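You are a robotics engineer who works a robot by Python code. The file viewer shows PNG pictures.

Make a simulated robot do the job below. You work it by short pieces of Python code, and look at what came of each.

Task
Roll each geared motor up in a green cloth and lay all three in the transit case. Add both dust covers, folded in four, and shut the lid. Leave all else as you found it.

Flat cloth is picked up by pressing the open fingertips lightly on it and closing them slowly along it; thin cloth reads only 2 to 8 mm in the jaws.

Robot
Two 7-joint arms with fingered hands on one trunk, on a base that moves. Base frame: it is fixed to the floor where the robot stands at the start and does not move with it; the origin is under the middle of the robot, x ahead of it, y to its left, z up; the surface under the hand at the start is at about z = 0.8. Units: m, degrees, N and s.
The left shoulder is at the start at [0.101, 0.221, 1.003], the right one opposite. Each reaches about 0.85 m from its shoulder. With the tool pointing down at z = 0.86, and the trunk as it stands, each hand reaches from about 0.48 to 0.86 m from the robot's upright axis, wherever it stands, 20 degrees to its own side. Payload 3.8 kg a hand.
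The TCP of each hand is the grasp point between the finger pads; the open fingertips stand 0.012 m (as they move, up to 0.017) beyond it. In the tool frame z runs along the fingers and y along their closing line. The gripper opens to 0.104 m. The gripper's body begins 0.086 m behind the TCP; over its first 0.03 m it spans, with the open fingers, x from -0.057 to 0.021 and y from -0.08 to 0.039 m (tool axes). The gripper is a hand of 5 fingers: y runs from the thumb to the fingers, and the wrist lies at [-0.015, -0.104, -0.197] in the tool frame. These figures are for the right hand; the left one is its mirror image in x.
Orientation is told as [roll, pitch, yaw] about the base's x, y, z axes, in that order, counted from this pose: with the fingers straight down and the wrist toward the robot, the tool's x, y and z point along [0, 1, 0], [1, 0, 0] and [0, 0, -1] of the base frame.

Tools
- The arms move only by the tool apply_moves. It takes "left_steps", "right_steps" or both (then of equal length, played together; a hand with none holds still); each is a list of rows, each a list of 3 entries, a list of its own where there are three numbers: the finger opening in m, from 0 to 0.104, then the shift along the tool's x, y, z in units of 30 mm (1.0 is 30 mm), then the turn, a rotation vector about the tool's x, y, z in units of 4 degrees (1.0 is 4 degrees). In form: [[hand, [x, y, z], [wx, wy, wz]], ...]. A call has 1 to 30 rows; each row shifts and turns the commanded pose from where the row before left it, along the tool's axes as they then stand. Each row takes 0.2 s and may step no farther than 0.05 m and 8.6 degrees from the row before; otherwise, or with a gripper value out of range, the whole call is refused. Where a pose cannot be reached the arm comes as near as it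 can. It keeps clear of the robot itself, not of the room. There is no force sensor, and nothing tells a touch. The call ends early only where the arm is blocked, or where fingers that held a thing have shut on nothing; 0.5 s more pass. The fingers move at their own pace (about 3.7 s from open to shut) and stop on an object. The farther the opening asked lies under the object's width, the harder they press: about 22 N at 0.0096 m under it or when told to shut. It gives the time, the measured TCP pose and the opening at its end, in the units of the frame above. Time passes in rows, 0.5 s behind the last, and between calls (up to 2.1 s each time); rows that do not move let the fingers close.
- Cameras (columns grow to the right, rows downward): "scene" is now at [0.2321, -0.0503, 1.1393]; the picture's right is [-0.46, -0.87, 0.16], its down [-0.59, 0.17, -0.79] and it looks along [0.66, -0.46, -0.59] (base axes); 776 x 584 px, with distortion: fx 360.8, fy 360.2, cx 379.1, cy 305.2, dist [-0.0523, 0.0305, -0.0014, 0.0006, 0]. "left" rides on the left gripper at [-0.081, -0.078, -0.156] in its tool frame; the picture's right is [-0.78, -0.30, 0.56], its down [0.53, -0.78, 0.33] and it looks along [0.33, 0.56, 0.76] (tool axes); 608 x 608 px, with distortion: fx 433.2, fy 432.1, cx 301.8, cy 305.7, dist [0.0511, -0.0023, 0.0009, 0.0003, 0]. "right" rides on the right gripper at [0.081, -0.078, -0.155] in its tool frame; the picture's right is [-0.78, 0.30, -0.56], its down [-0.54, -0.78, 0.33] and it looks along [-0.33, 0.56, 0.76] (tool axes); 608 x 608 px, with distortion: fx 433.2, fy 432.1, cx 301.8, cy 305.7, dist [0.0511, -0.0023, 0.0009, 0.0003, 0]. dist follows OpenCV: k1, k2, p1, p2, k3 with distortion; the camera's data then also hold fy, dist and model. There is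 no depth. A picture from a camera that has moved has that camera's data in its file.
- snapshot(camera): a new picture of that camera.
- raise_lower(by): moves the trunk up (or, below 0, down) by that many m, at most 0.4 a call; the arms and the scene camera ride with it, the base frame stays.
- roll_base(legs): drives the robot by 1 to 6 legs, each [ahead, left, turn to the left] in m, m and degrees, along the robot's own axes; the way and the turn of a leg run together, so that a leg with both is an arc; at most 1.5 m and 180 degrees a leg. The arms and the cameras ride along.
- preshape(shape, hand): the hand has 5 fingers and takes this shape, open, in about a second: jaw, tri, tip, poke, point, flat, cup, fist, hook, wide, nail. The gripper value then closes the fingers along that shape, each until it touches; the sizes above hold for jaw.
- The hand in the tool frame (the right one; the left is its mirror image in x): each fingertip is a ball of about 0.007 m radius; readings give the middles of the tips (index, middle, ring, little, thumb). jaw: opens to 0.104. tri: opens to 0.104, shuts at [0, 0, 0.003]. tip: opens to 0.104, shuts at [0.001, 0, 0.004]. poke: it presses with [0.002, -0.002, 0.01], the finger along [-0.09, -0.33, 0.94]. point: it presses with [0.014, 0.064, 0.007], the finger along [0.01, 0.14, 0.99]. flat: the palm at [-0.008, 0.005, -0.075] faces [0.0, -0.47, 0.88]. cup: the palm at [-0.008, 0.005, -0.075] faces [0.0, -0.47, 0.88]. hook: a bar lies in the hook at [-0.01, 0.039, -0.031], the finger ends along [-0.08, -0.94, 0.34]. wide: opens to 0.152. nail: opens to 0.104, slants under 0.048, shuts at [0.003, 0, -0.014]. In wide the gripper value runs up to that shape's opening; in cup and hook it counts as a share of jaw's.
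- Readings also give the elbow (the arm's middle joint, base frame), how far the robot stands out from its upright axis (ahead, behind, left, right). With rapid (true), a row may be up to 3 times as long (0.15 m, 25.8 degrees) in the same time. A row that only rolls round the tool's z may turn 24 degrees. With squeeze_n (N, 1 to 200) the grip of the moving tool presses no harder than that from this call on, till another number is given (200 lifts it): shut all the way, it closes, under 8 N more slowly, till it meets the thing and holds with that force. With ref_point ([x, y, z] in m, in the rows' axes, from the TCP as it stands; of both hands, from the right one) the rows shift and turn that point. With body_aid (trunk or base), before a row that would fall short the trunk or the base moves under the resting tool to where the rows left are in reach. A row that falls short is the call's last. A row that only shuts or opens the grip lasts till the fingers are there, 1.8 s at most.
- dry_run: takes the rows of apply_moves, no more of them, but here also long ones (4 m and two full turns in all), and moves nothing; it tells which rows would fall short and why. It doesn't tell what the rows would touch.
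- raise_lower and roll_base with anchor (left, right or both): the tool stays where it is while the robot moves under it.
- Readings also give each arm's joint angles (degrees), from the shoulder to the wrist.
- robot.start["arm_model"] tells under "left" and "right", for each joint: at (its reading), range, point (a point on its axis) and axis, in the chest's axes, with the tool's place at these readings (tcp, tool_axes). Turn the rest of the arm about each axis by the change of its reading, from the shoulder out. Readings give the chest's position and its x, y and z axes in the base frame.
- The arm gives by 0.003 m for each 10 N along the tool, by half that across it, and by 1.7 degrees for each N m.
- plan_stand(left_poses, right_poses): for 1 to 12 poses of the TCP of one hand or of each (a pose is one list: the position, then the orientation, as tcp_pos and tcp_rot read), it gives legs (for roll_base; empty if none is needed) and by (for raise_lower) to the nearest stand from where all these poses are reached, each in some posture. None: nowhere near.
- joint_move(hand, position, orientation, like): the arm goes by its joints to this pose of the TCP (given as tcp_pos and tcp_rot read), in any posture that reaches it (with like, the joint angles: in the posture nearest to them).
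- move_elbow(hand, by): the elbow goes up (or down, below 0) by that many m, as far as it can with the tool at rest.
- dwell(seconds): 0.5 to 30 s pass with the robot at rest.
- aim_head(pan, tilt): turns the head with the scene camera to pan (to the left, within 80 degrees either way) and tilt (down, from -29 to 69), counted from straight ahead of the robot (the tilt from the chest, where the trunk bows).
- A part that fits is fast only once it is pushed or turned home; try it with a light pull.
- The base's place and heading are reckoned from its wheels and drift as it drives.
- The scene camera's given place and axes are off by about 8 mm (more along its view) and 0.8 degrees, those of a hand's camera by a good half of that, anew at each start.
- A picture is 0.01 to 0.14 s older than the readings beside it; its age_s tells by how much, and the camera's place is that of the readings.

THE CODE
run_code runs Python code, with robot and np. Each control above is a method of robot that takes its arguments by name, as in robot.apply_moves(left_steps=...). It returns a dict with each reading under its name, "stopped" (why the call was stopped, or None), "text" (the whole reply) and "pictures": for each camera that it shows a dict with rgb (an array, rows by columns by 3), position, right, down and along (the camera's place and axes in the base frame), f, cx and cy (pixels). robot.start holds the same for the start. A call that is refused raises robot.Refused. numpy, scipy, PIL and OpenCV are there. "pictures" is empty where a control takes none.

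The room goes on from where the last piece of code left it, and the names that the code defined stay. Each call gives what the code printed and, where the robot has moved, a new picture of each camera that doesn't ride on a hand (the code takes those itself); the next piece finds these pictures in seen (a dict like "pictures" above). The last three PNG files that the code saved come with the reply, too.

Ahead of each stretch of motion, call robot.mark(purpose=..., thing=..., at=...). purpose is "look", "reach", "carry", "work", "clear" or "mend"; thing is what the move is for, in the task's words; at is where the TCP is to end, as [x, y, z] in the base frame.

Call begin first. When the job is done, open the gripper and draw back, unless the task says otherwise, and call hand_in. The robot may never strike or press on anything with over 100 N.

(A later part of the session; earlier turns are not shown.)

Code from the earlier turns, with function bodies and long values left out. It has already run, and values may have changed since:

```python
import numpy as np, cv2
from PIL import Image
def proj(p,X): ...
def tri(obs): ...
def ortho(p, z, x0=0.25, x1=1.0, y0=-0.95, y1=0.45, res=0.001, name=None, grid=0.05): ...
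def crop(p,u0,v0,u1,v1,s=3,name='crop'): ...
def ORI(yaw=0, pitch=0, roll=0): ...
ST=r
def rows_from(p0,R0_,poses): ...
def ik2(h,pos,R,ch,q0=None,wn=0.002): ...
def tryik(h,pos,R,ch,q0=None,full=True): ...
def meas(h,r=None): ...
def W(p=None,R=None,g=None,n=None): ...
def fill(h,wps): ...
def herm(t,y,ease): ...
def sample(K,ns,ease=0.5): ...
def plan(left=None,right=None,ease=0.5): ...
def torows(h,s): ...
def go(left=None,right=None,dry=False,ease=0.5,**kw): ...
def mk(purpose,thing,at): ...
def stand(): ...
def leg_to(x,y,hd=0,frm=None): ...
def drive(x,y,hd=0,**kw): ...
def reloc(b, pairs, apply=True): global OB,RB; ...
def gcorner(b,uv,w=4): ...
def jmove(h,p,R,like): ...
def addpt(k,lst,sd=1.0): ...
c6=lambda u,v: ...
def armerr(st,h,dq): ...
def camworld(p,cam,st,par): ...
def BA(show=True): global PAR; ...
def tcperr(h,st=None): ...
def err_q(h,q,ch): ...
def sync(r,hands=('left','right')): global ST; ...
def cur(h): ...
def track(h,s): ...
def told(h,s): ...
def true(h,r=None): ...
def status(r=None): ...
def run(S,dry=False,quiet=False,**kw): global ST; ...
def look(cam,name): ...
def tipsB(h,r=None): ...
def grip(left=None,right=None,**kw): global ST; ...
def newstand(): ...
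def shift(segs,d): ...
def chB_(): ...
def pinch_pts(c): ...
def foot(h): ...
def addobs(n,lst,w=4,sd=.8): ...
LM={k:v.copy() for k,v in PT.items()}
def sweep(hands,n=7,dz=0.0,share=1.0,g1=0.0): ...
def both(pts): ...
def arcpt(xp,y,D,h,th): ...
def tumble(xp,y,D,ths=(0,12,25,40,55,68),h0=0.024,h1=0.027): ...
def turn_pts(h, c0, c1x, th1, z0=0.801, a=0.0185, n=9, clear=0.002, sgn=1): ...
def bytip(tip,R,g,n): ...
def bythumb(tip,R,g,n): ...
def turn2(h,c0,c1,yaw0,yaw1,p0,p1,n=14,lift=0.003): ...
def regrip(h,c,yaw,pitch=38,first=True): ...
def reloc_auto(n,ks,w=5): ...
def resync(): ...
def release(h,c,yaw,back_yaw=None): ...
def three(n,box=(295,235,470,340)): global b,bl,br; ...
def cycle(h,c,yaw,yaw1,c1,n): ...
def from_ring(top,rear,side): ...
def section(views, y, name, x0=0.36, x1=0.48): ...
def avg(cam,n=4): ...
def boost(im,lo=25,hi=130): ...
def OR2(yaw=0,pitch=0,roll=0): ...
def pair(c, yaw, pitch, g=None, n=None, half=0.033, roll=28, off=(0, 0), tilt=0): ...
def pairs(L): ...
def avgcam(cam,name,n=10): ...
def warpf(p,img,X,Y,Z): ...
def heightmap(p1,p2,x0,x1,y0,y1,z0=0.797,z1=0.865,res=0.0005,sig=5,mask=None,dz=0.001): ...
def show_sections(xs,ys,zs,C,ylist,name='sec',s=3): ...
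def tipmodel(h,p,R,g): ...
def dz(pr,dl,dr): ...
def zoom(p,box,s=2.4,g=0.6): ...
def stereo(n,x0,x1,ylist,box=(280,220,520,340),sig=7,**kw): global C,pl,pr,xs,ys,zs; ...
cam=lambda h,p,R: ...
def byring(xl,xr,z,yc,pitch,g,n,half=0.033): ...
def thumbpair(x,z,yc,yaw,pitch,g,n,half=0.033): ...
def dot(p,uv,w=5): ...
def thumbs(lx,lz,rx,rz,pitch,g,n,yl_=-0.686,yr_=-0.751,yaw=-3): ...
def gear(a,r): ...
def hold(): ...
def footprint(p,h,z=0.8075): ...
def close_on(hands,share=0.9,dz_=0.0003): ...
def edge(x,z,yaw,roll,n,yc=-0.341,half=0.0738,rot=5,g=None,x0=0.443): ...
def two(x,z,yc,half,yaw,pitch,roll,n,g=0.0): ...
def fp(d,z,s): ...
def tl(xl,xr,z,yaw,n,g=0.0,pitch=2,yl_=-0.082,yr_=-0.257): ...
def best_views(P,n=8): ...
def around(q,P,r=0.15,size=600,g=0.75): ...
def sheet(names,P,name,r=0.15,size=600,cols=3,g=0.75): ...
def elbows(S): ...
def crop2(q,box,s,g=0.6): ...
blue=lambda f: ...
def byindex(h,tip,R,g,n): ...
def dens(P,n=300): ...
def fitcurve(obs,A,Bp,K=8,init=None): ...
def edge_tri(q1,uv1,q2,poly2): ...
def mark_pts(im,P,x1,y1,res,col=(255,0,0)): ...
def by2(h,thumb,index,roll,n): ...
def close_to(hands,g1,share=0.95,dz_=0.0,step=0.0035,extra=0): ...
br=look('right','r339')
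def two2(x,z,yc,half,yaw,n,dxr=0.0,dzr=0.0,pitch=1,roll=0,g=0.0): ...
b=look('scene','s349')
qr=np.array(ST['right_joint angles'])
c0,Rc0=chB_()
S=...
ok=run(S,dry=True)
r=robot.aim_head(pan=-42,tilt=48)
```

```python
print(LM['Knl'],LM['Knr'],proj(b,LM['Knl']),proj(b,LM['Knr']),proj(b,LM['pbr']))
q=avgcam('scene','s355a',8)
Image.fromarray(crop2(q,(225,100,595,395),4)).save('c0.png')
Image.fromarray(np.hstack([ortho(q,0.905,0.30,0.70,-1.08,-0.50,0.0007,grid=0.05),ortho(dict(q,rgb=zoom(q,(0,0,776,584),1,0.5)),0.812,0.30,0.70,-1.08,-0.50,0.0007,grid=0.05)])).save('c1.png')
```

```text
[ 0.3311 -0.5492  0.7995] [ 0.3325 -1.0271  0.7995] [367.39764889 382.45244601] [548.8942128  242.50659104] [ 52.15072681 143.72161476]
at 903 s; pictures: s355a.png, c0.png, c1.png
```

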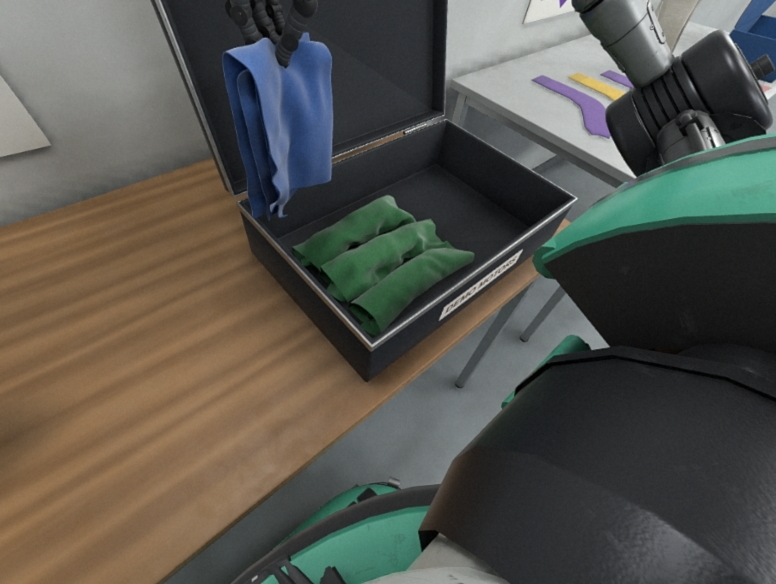

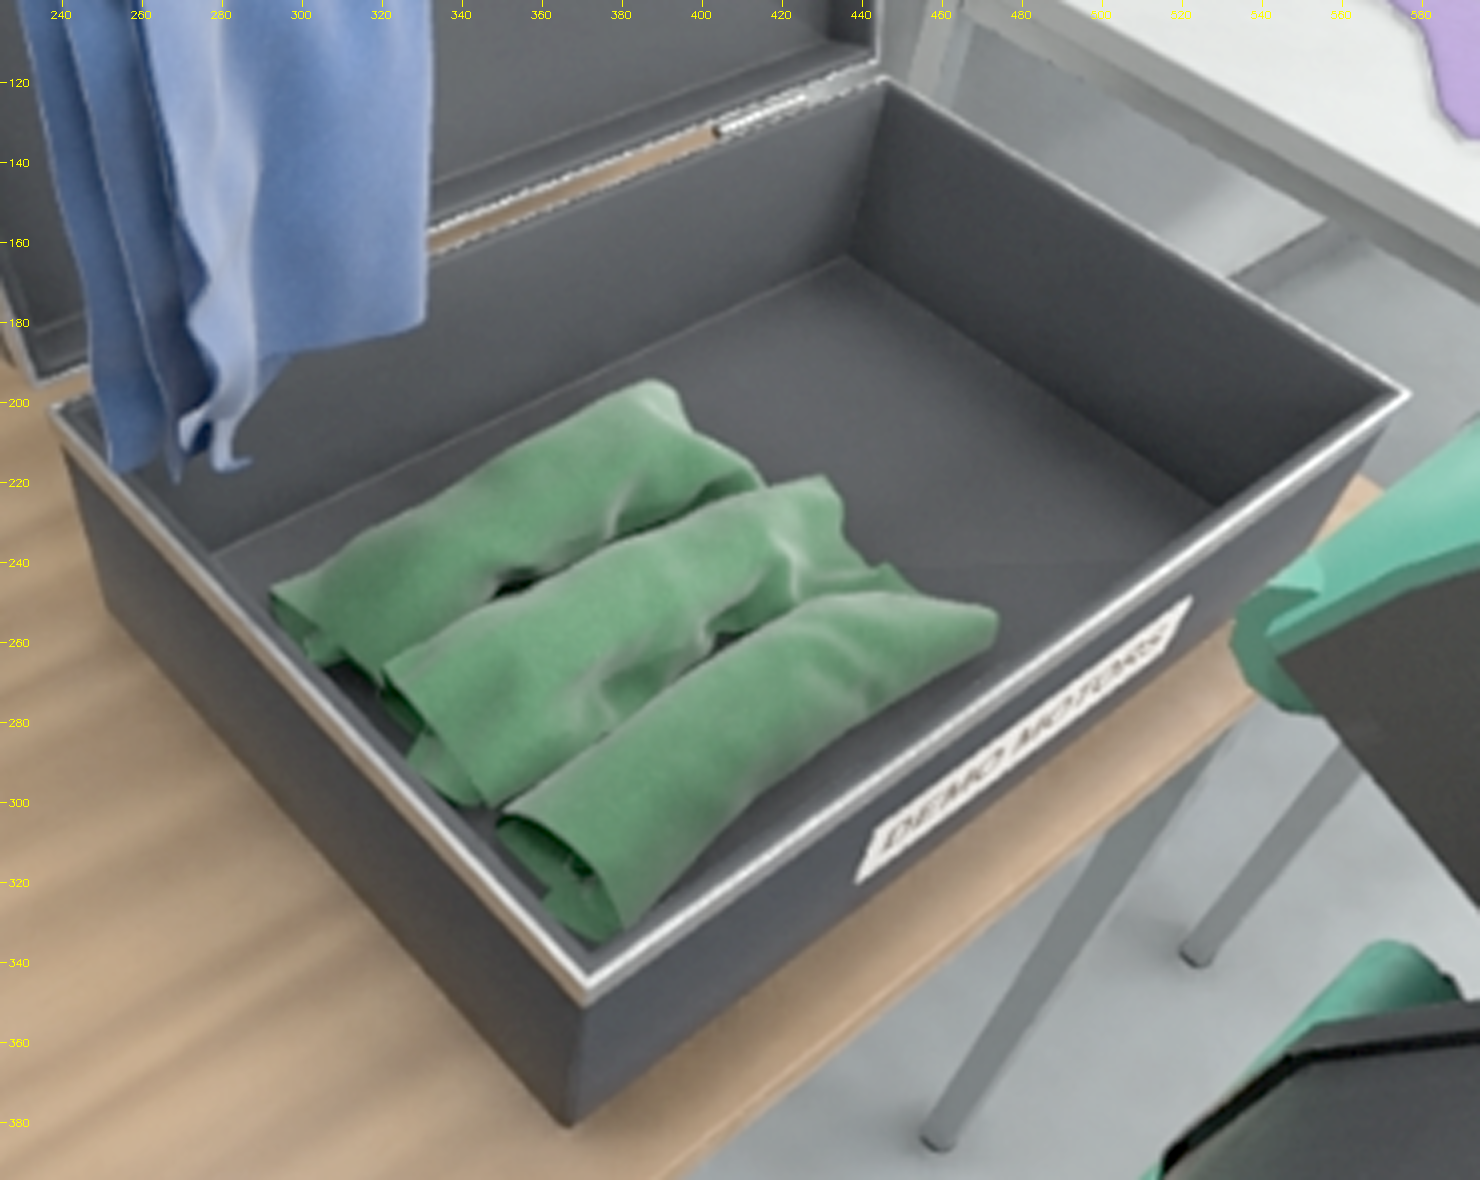

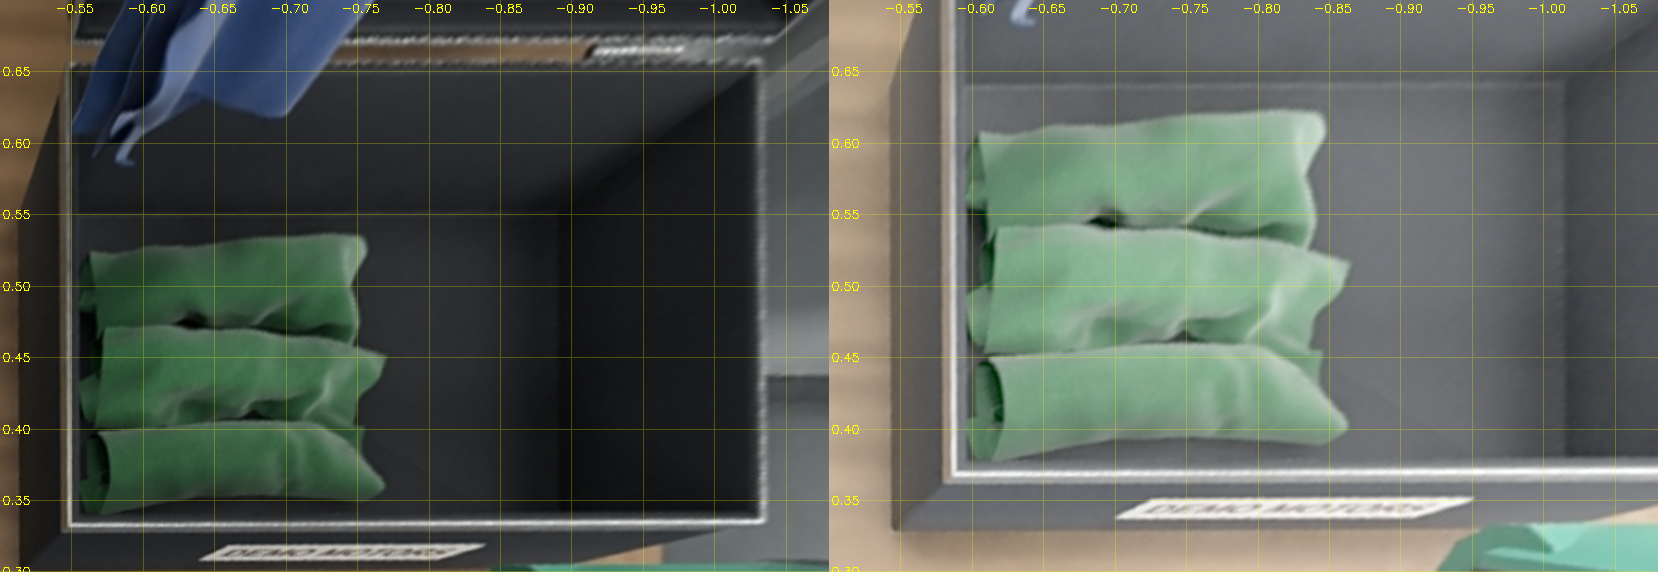

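```python
mk('carry','dust cover (blue)',[0.395,-0.932,1.0])
S=plan(right=[W([0.50,-0.76,1.125],ORI(22,0),0.0,8),W([0.425,-0.91,1.11],ORI(3,-2),0.0,8),W([0.402,-0.93,1.06],ORI(0,-3),0.0,4),W([0.395,-0.932,1.0],ORI(0,-4),0.0,5)])
ok=run(S,dry=True); elbows(S)
print(tryik('right',[0.545,-0.932,0.833],ORI(0,-35),chB_(),track('right',S['right'])[-1][0]))
if ok:
    try: run(S)
    except RuntimeError as e: print(e)
    three(356); Image.fromarray(crop2(b,(325,30,645,330),4)).save('c0.png')
```

```text
25 rows: every row is in reach
right elbow zmin 1.14 end [-0.   -0.82  1.2 ] margin 24.0 j 1 qend [ 81. 123. -74. 105. 110. -59. -20.]
OK  m 35 q[ 75  63 -71  44  84 -80 -20] elb[ 0.28 -0.81  1.1 ]
left B [ 0.5208 -0.1774  0.9593] lag [ 0.  -0.1  0.1] ang 0.0 w 0.0518 q [ 58  66 -45 118  94 -69 -22] elb [0.25 0.14 1.08]
right B [ 0.3944 -0.932   0.9998] lag [-0.7 -0.1 -0.1] ang 0.3 w 0.0073 q [ 79 124 -73 104 112 -57 -22] elb [-0.   -0.82  1.21]
t 908.2 stopped None
at 909 s; pictures: scene, s356.png, c1.png, c0.png
```

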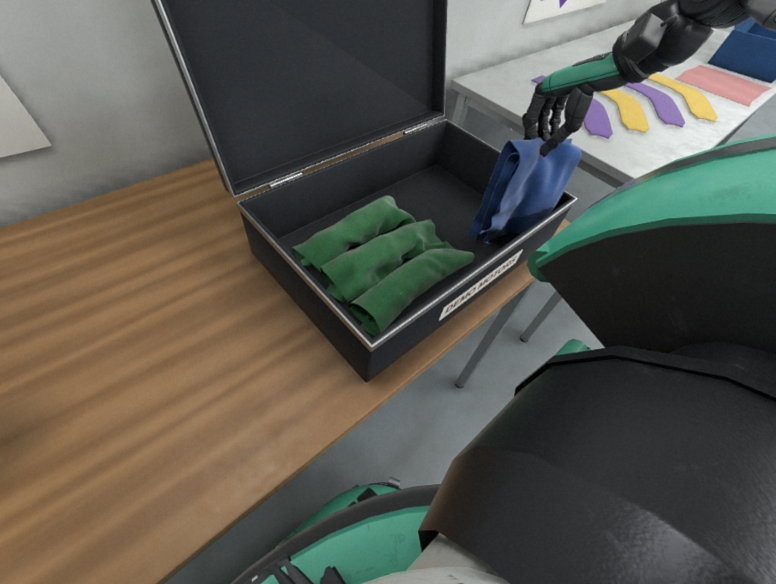

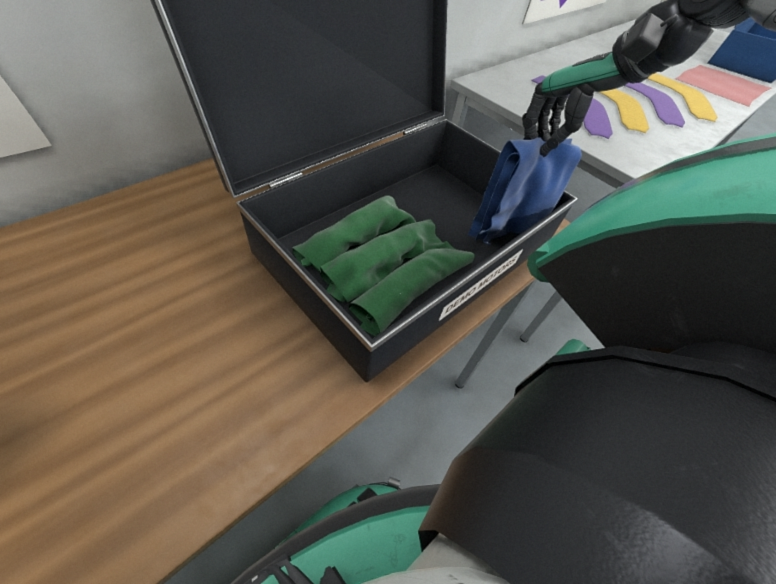

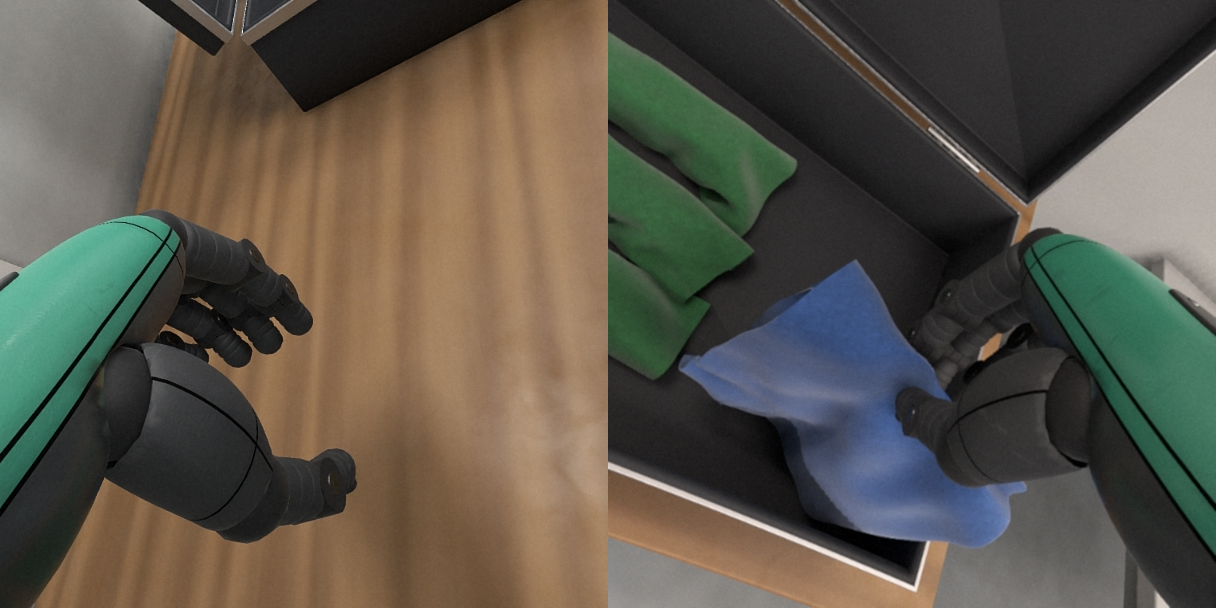

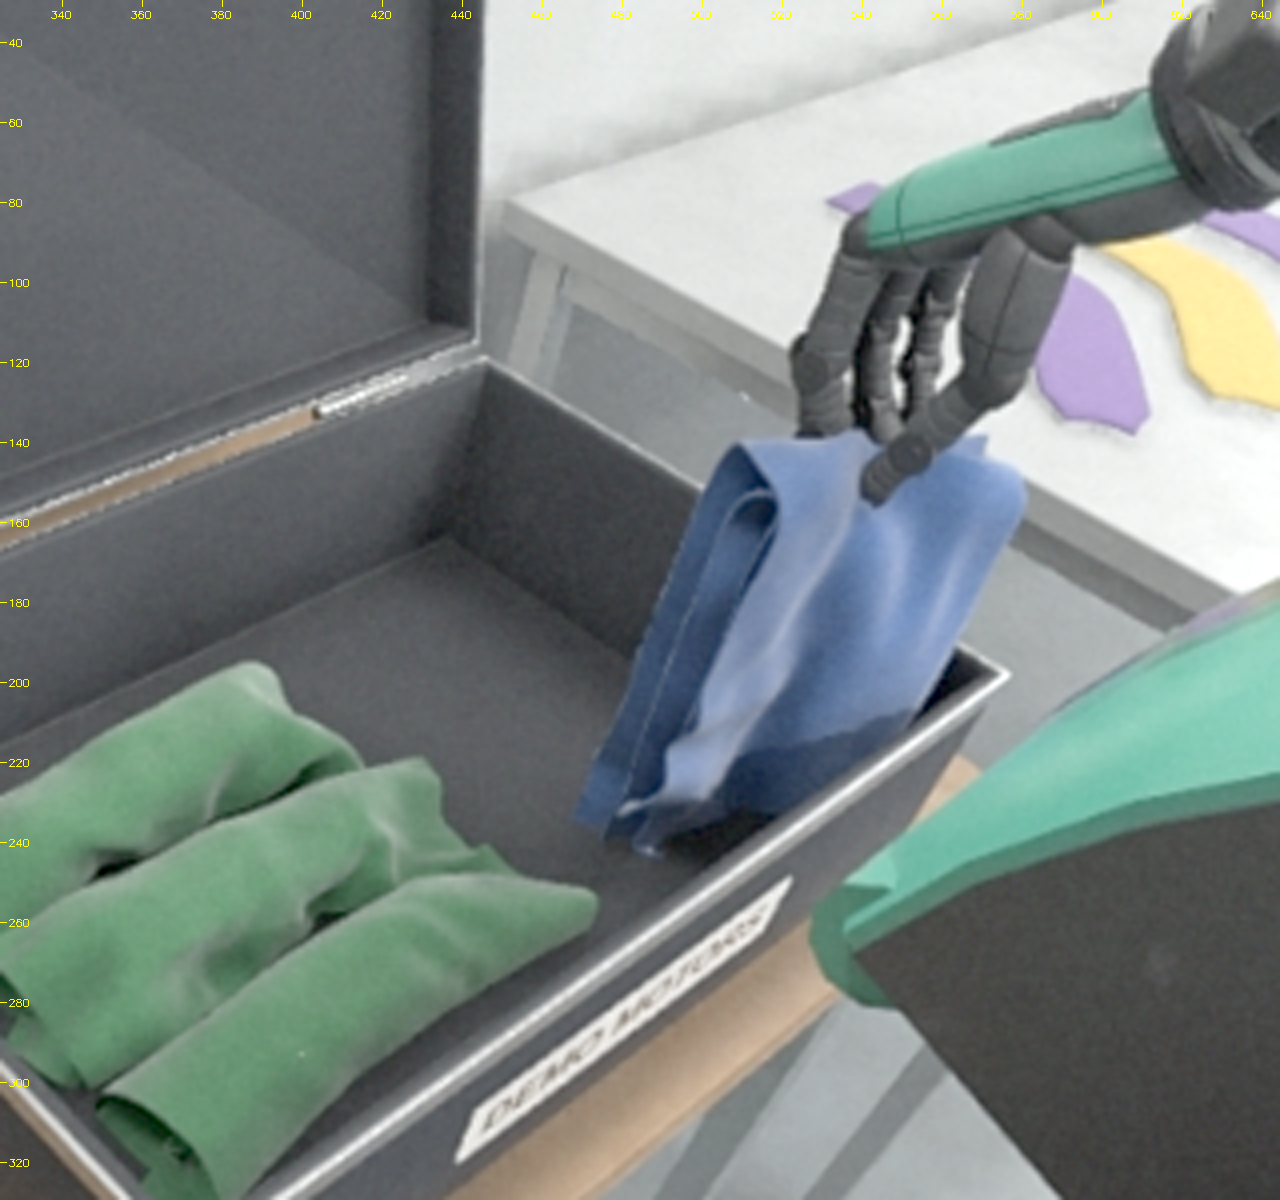

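```python
mk('carry','dust cover (blue)',[0.545,-0.93,0.834])
S=plan(right=[W([0.405,-0.931,0.975],ORI(0,-7),0.0,3),W([0.455,-0.93,0.94],ORI(0,-16),0.0,4),W([0.51,-0.93,0.892],ORI(0,-27),0.0,5),W([0.538,-0.93,0.852],ORI(0,-33),0.0,4),W([0.545,-0.93,0.834],ORI(0,-35),0.0,3)])
ok=run(S,dry=True); elbows(S)
if ok:
    try: run(S)
    except RuntimeError as e: print(e)
    three(357); Image.fromarray(crop2(b,(325,30,645,330),4)).save('c0.png'); print(tipsB('right').round(4))
```

```text
19 rows: every row is in reach
right elbow zmin 1.1 end [ 0.28 -0.81  1.1 ] margin 25.0 j 1 qend [ 74.  63. -68.  45.  83. -81. -20.]
left B [ 0.5208 -0.1772  0.9592] lag [-0.   0.1  0. ] ang 0.0 w 0.0518 q [ 58  66 -45 118  94 -69 -22] elb [0.25 0.14 1.08]
right B [ 0.5451 -0.9301  0.8338] lag [ 0.  -0.1 -0.2] ang 0.1 w 0.0069 q [ 72  63 -66  44  82 -81 -21] elb [ 0.27 -0.81  1.1 ]
t 914.2 stopped None
[[ 0.5521 -0.9254  0.8238]
 [ 0.5534 -0.9403  0.8228]
 [ 0.5501 -0.9588  0.8287]
 [ 0.5589 -0.9726  0.8388]
 [ 0.541  -0.9335  0.8349]]
at 914 s; pictures: scene, s357.png, c1.png, c0.png
```

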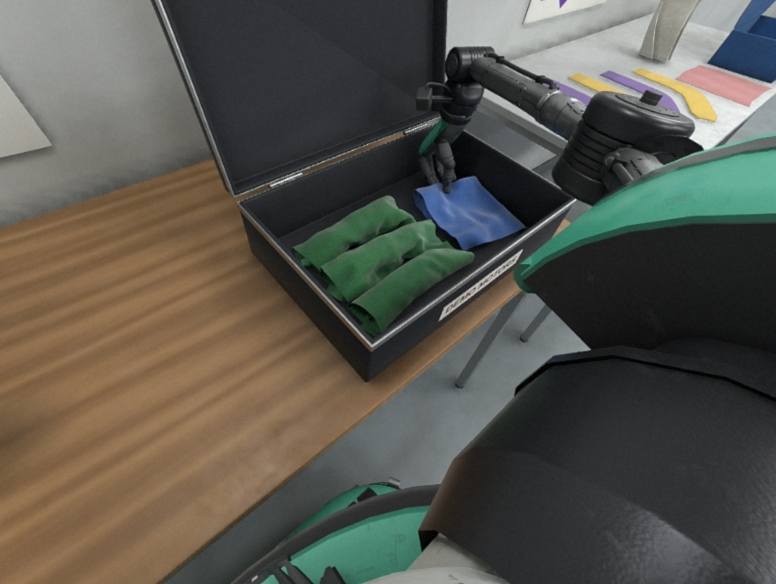

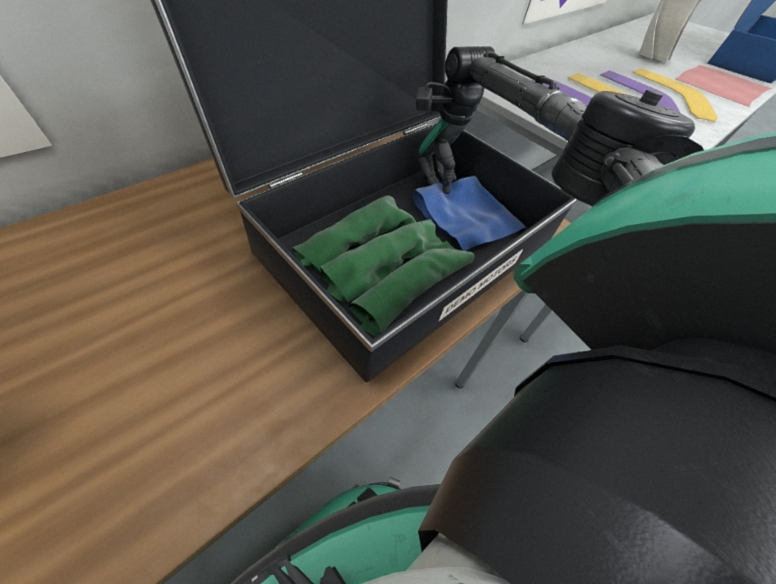

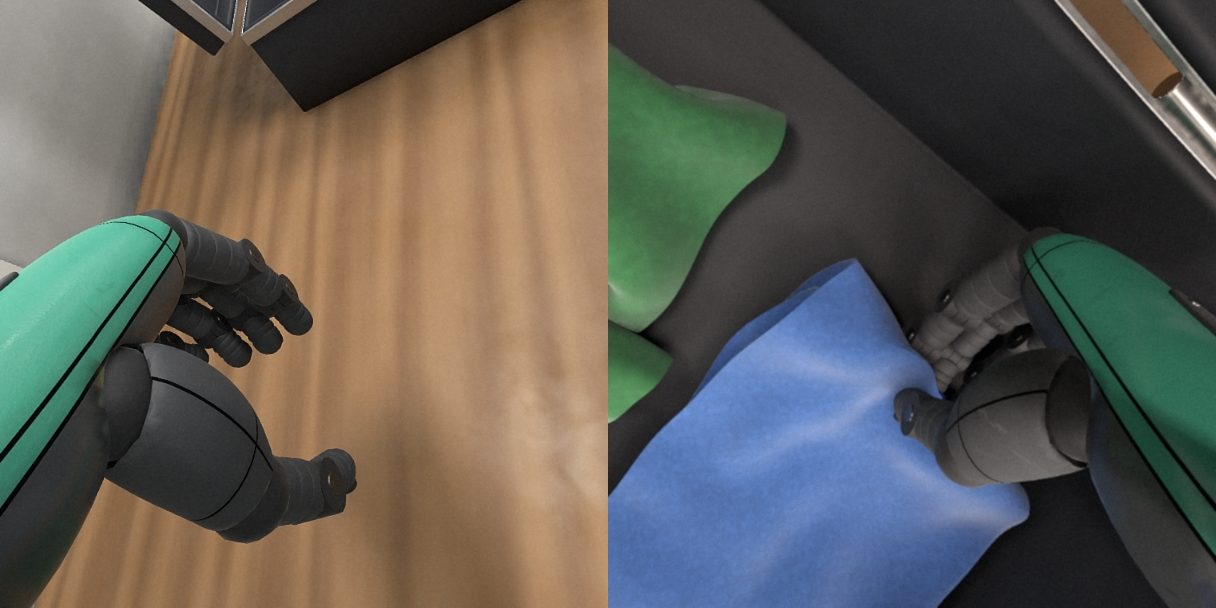

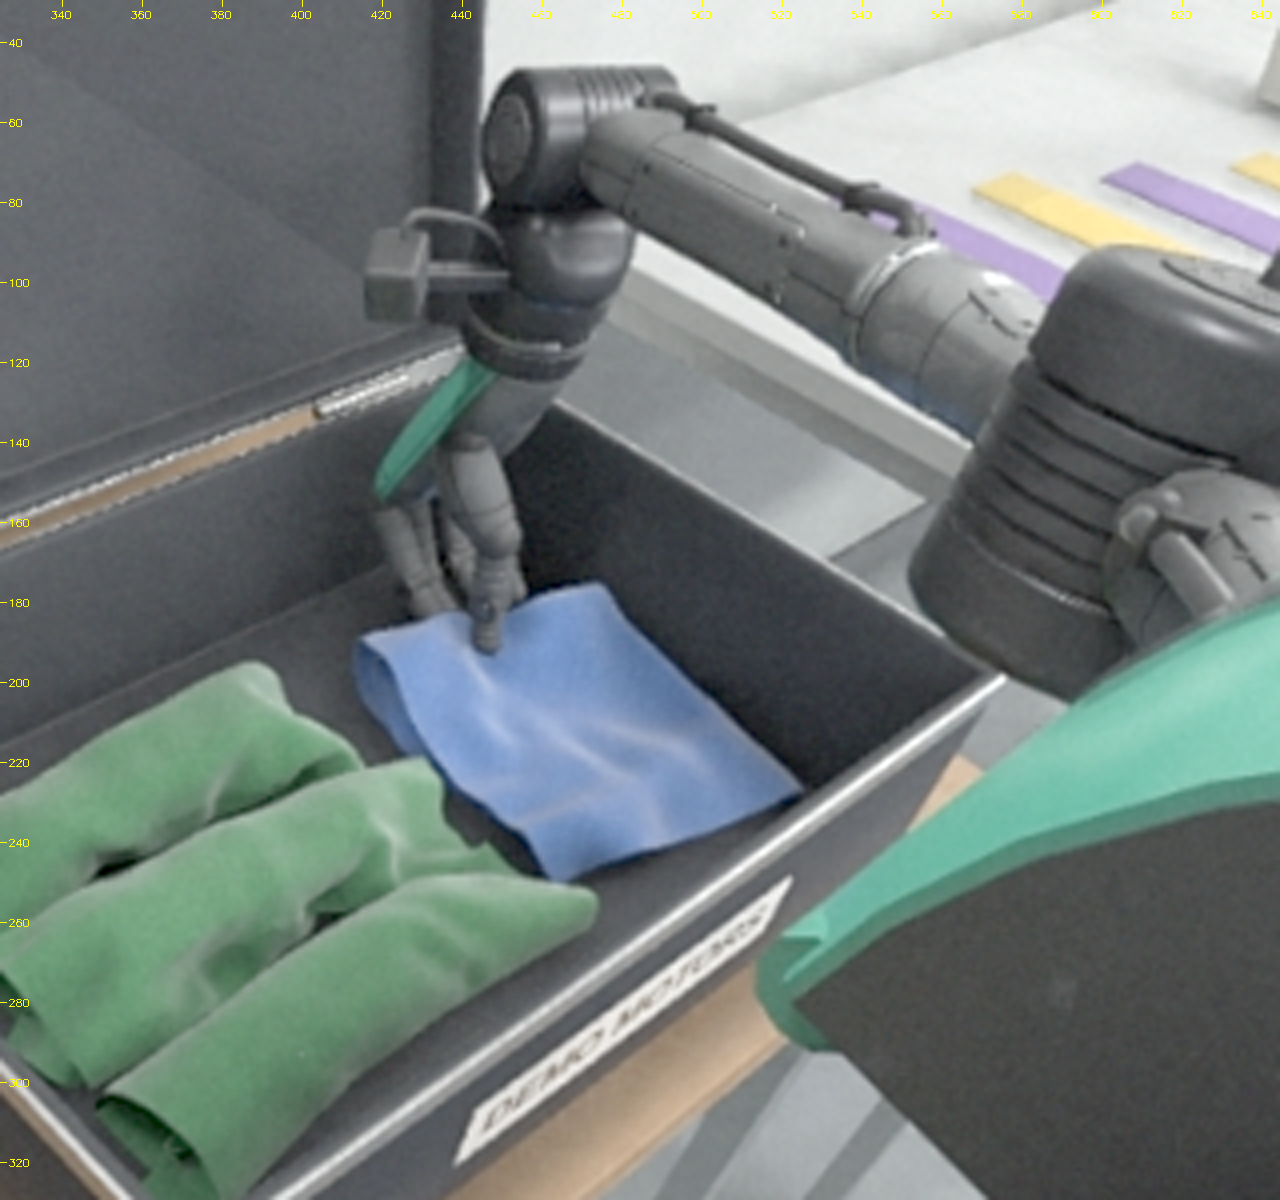

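```python
mk('clear','dust cover (blue)',[0.50,-0.90,0.97])
S=plan(right=[W([0.549,-0.93,0.835],ORI(0,-31),0.018,3),W([0.561,-0.93,0.837],ORI(0,-24),0.042,6),W([0.562,-0.93,0.87],ORI(0,-19),0.048,3),W([0.50,-0.905,0.965],ORI(5,-10),0.05,6)])
ok=run(S,dry=True); elbows(S)
if ok:
    run(S); three(358); Image.fromarray(crop2(b,(325,80,605,330),4)).save('c0.png')
    pr=avgcam('right','r358a',6); Image.fromarray(zoom(pr,(0,100,608,608),2,0.6)).save('c1.png')
```

```text
18 rows: every row is in reach
right elbow zmin 1.1 end [ 0.11 -0.85  1.18] margin 35.0 j 5 qend [ 67. 100. -60.  91. 102. -63. -14.]
left B [ 0.5204 -0.1772  0.9595] lag [-0.4  0.1  0.3] ang 0.0 w 0.0518 q [ 58  66 -45 118  94 -69 -22] elb [0.25 0.14 1.08]
right B [ 0.5    -0.9048  0.9649] lag [-0.1  0.3 -0.3] ang 0.2 w 0.0498 q [ 70 100 -64  91 102 -63 -15] elb [ 0.11 -0.85  1.18]
t 918.1 stopped None
at 918 s; pictures: scene, c0.png, r358a.png, c1.png
```

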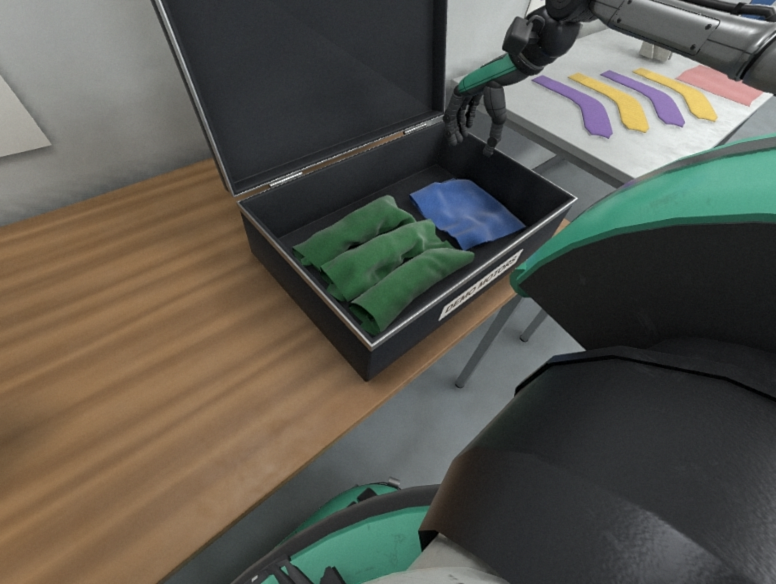

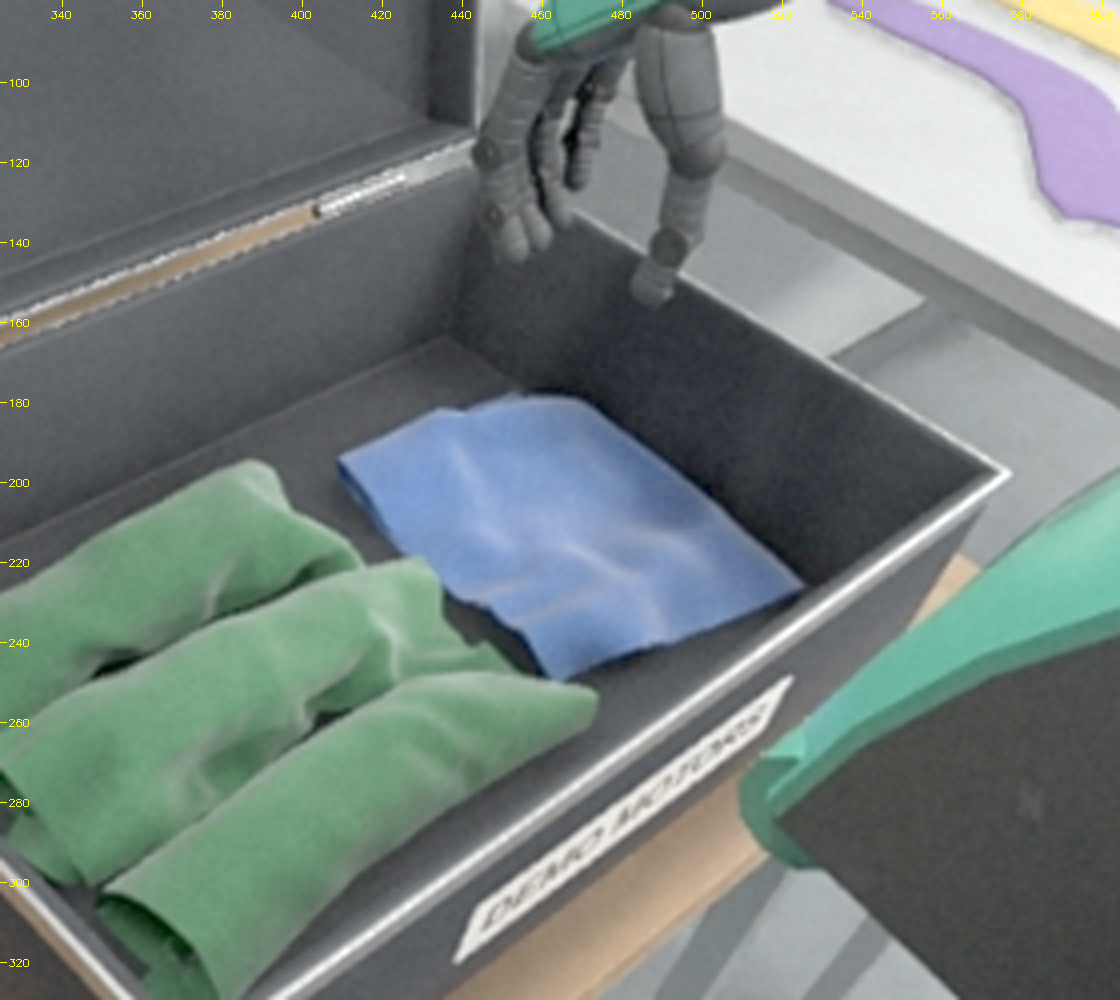

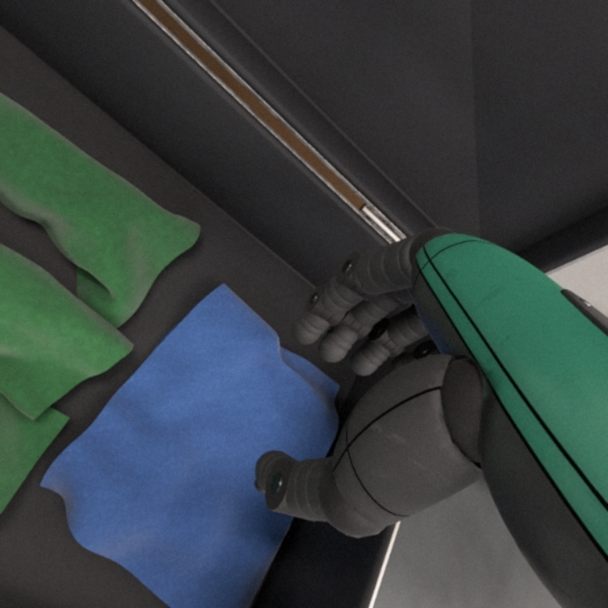

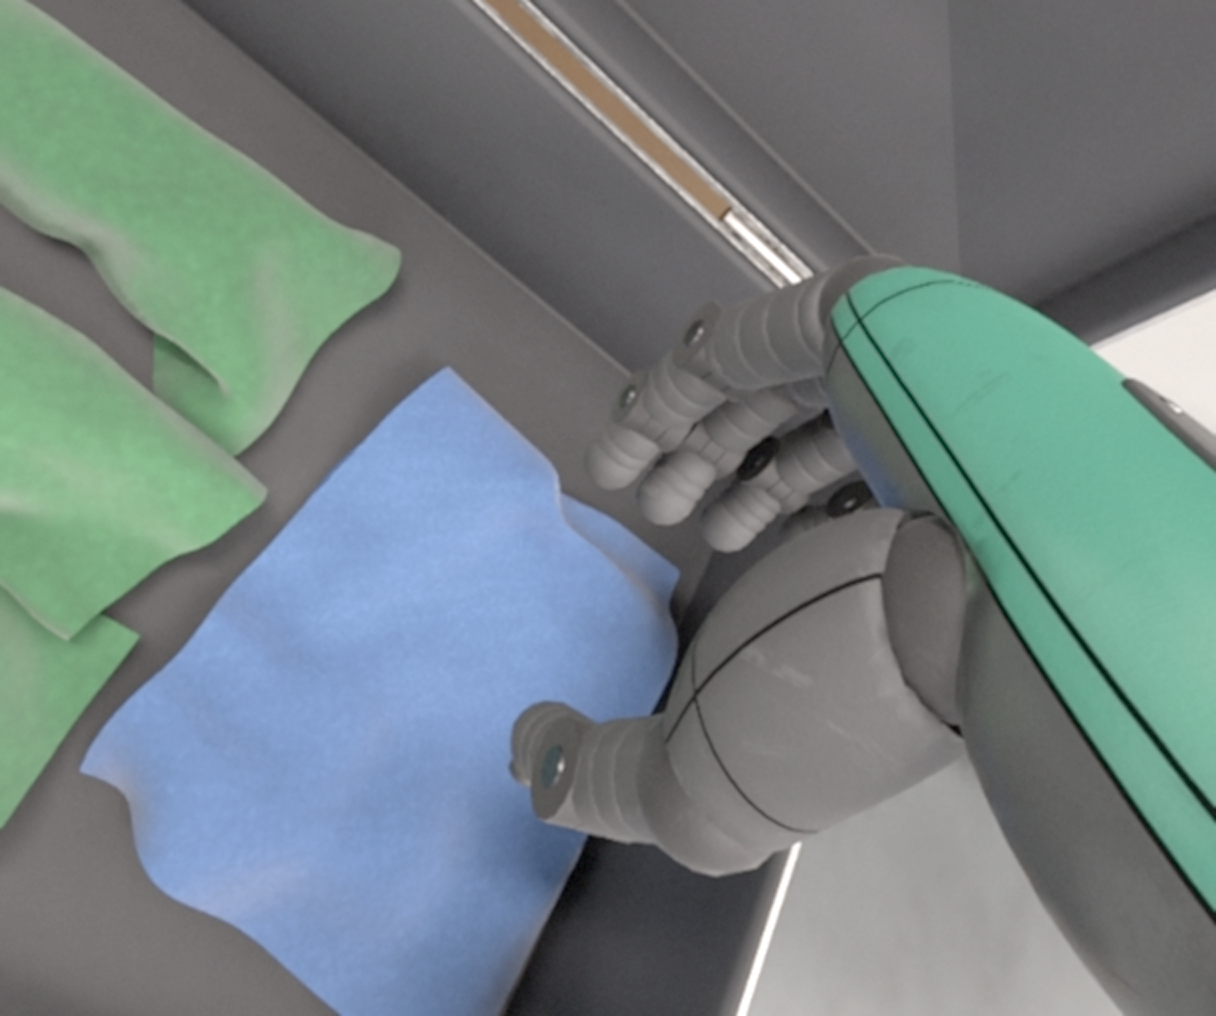

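```python
ps=avgcam('scene','s358a',16)
print(tri([(ps,(409,194)),(pr,(223,284))]),tri([(ps,(464,249.5)),(pr,(40,485))]),tri([(ps,(434,181.5)),(pr,(278,337))]),tri([(ps,(455,177.5)),(pr,(340,386))]))
for uv in [(65,505),(72,535),(100,555),(130,572),(165,603)]: print(uv,edge_tri(pr,uv,ps,[(464,249.5),(476,245),(490,240.5),(505,234),(525,227)]))
for uv in [(75,440),(100,410),(130,378),(170,335)]: print(uv,edge_tri(pr,uv,ps,[(464,249.5),(455,237),(446,231),(436,228),(425,218),(415,203),(409,194)]))
Image.fromarray(np.hstack([ortho(dict(pr,rgb=zoom(pr,(0,0,608,608),1,0.6)),0.82,0.34,0.62,-1.04,-0.82,0.0004,grid=0.02),ortho(dict(ps,rgb=zoom(ps,(0,0,776,584),1,0.6)),0.82,0.34,0.62,-1.04,-0.82,0.0004,grid=0.02)])).save('c0.png')
Image.fromarray(crop2(ps,(400,165,540,260),10,0.55)).save('c1.png')
```

```text
(array([ 0.5821, -0.8674,  0.8259]), [array([0.5, 0.4]), array([ 0.4, -1.6])]) (array([ 0.4143, -0.8502,  0.8166]), [array([0.6, 0.1]), array([ 0.2, -1.9])]) (array([ 0.5674, -0.9214,  0.843 ]), [array([0.6, 0.3]), array([ 0.3, -1.9])]) (array([ 0.5741, -1.0004,  0.8193]), [array([-0.2, -0.1]), array([-0. ,  0.7])])
(65, 505) (array([ 0.4104, -0.8689,  0.818 ]), np.float64(0.0))
(72, 535) (array([ 0.4004, -0.8808,  0.8271]), np.float64(0.3))
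(100, 555) (array([ 0.3975, -0.9014,  0.824 ]), np.float64(0.1))
(130, 572) (array([ 0.3959, -0.9236,  0.8206]), np.float64(0.3))
(165, 603) (array([ 0.3905, -0.9522,  0.8225]), np.float64(0.3))
(75, 440) (array([ 0.4417, -0.8502,  0.8268]), np.float64(0.0))
(100, 410) (array([ 0.4623, -0.8514,  0.8243]), np.float64(0.1))
(130, 378) (array([ 0.4899, -0.8554,  0.8098]), np.float64(0.3))
(170, 335) (array([ 0.5297, -0.8601,  0.8094]), np.float64(0.3))
at 918 s; pictures: s358a.png, c0.png, c1.png
```

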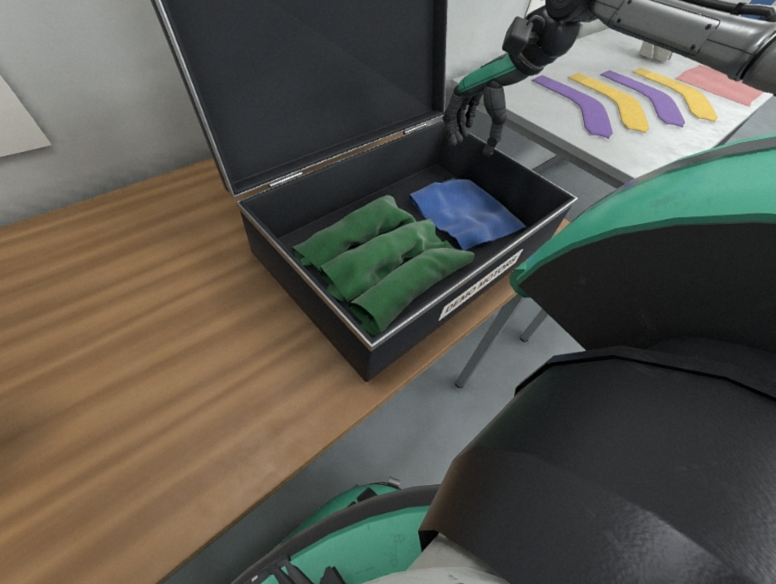

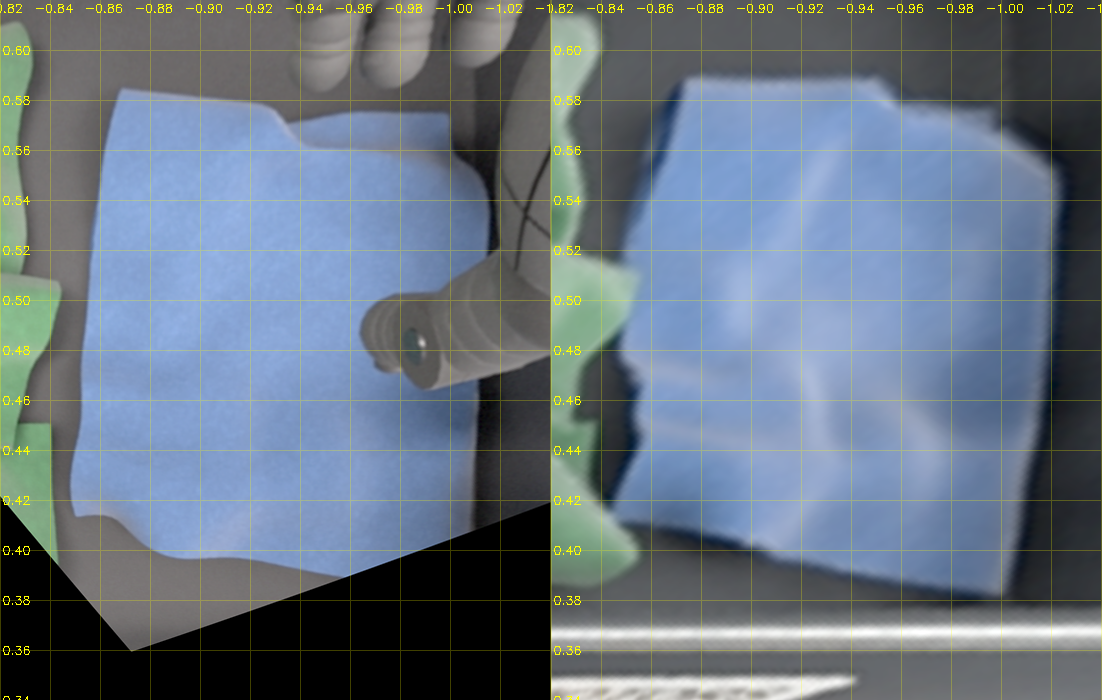

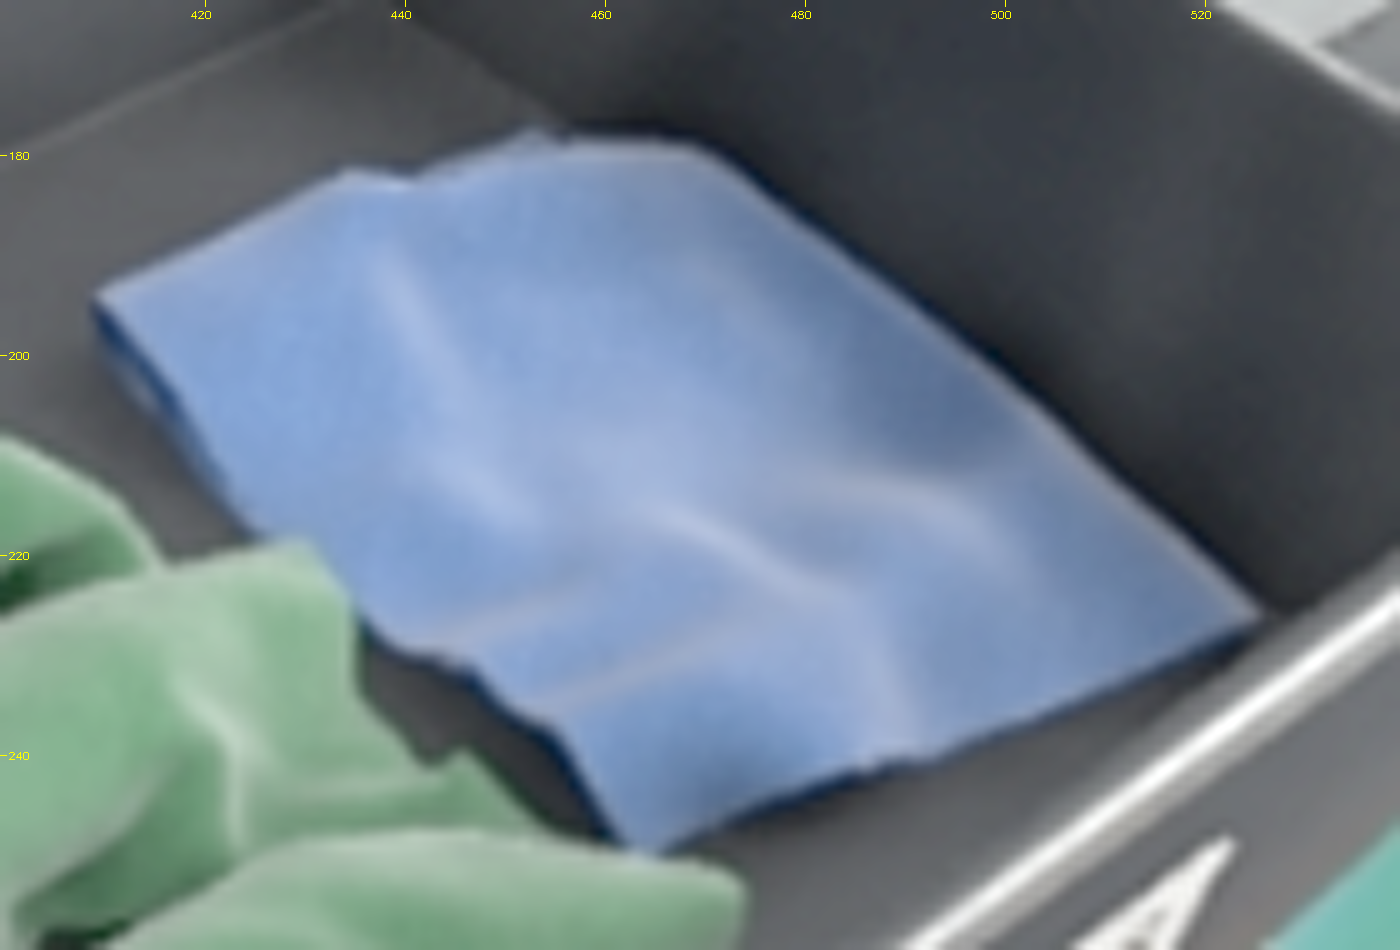

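```python
mk('clear','dust cover (blue)',[0.445,-0.85,0.965])
S=plan(right=[W([0.445,-0.85,0.965],ORI(-3,-14),0.052,5)])
ok=run(S,dry=True); elbows(S)
if ok:
    run(S); p1=avgcam('right','r359a',12); Image.fromarray(zoom(p1,(0,60,608,608),2,0.6)).save('c1.png')
    xs,ys,zs,C=heightmap(pr,p1,0.37,0.60,-1.02,-0.84,sig=8,z0=0.80,z1=0.85,mask=blue)
    show_sections(xs,ys,zs,C,[-0.865,-0.88,-0.90,-0.92,-0.94,-0.96],s=3)
```

```text
5 rows: every row is in reach
right elbow zmin 1.18 end [ 0.06 -0.84  1.2 ] margin 33.0 j 3 qend [ 69. 111. -64. 111.  97. -63.   6.]
left B [ 0.5206 -0.1773  0.9593] lag [-0.2  0.1  0.1] ang 0.0 w 0.0518 q [ 58  66 -45 118  94 -69 -22] elb [0.25 0.14 1.08]
right B [ 0.4441 -0.8504  0.9639] lag [-1.  -0.4 -1. ] ang 0.2 w 0.0512 q [ 68 112 -64 110  98 -62   4] elb [ 0.06 -0.84  1.21]
t 919.4 stopped None
at 919 s; pictures: scene, r359a.png, c1.png
```

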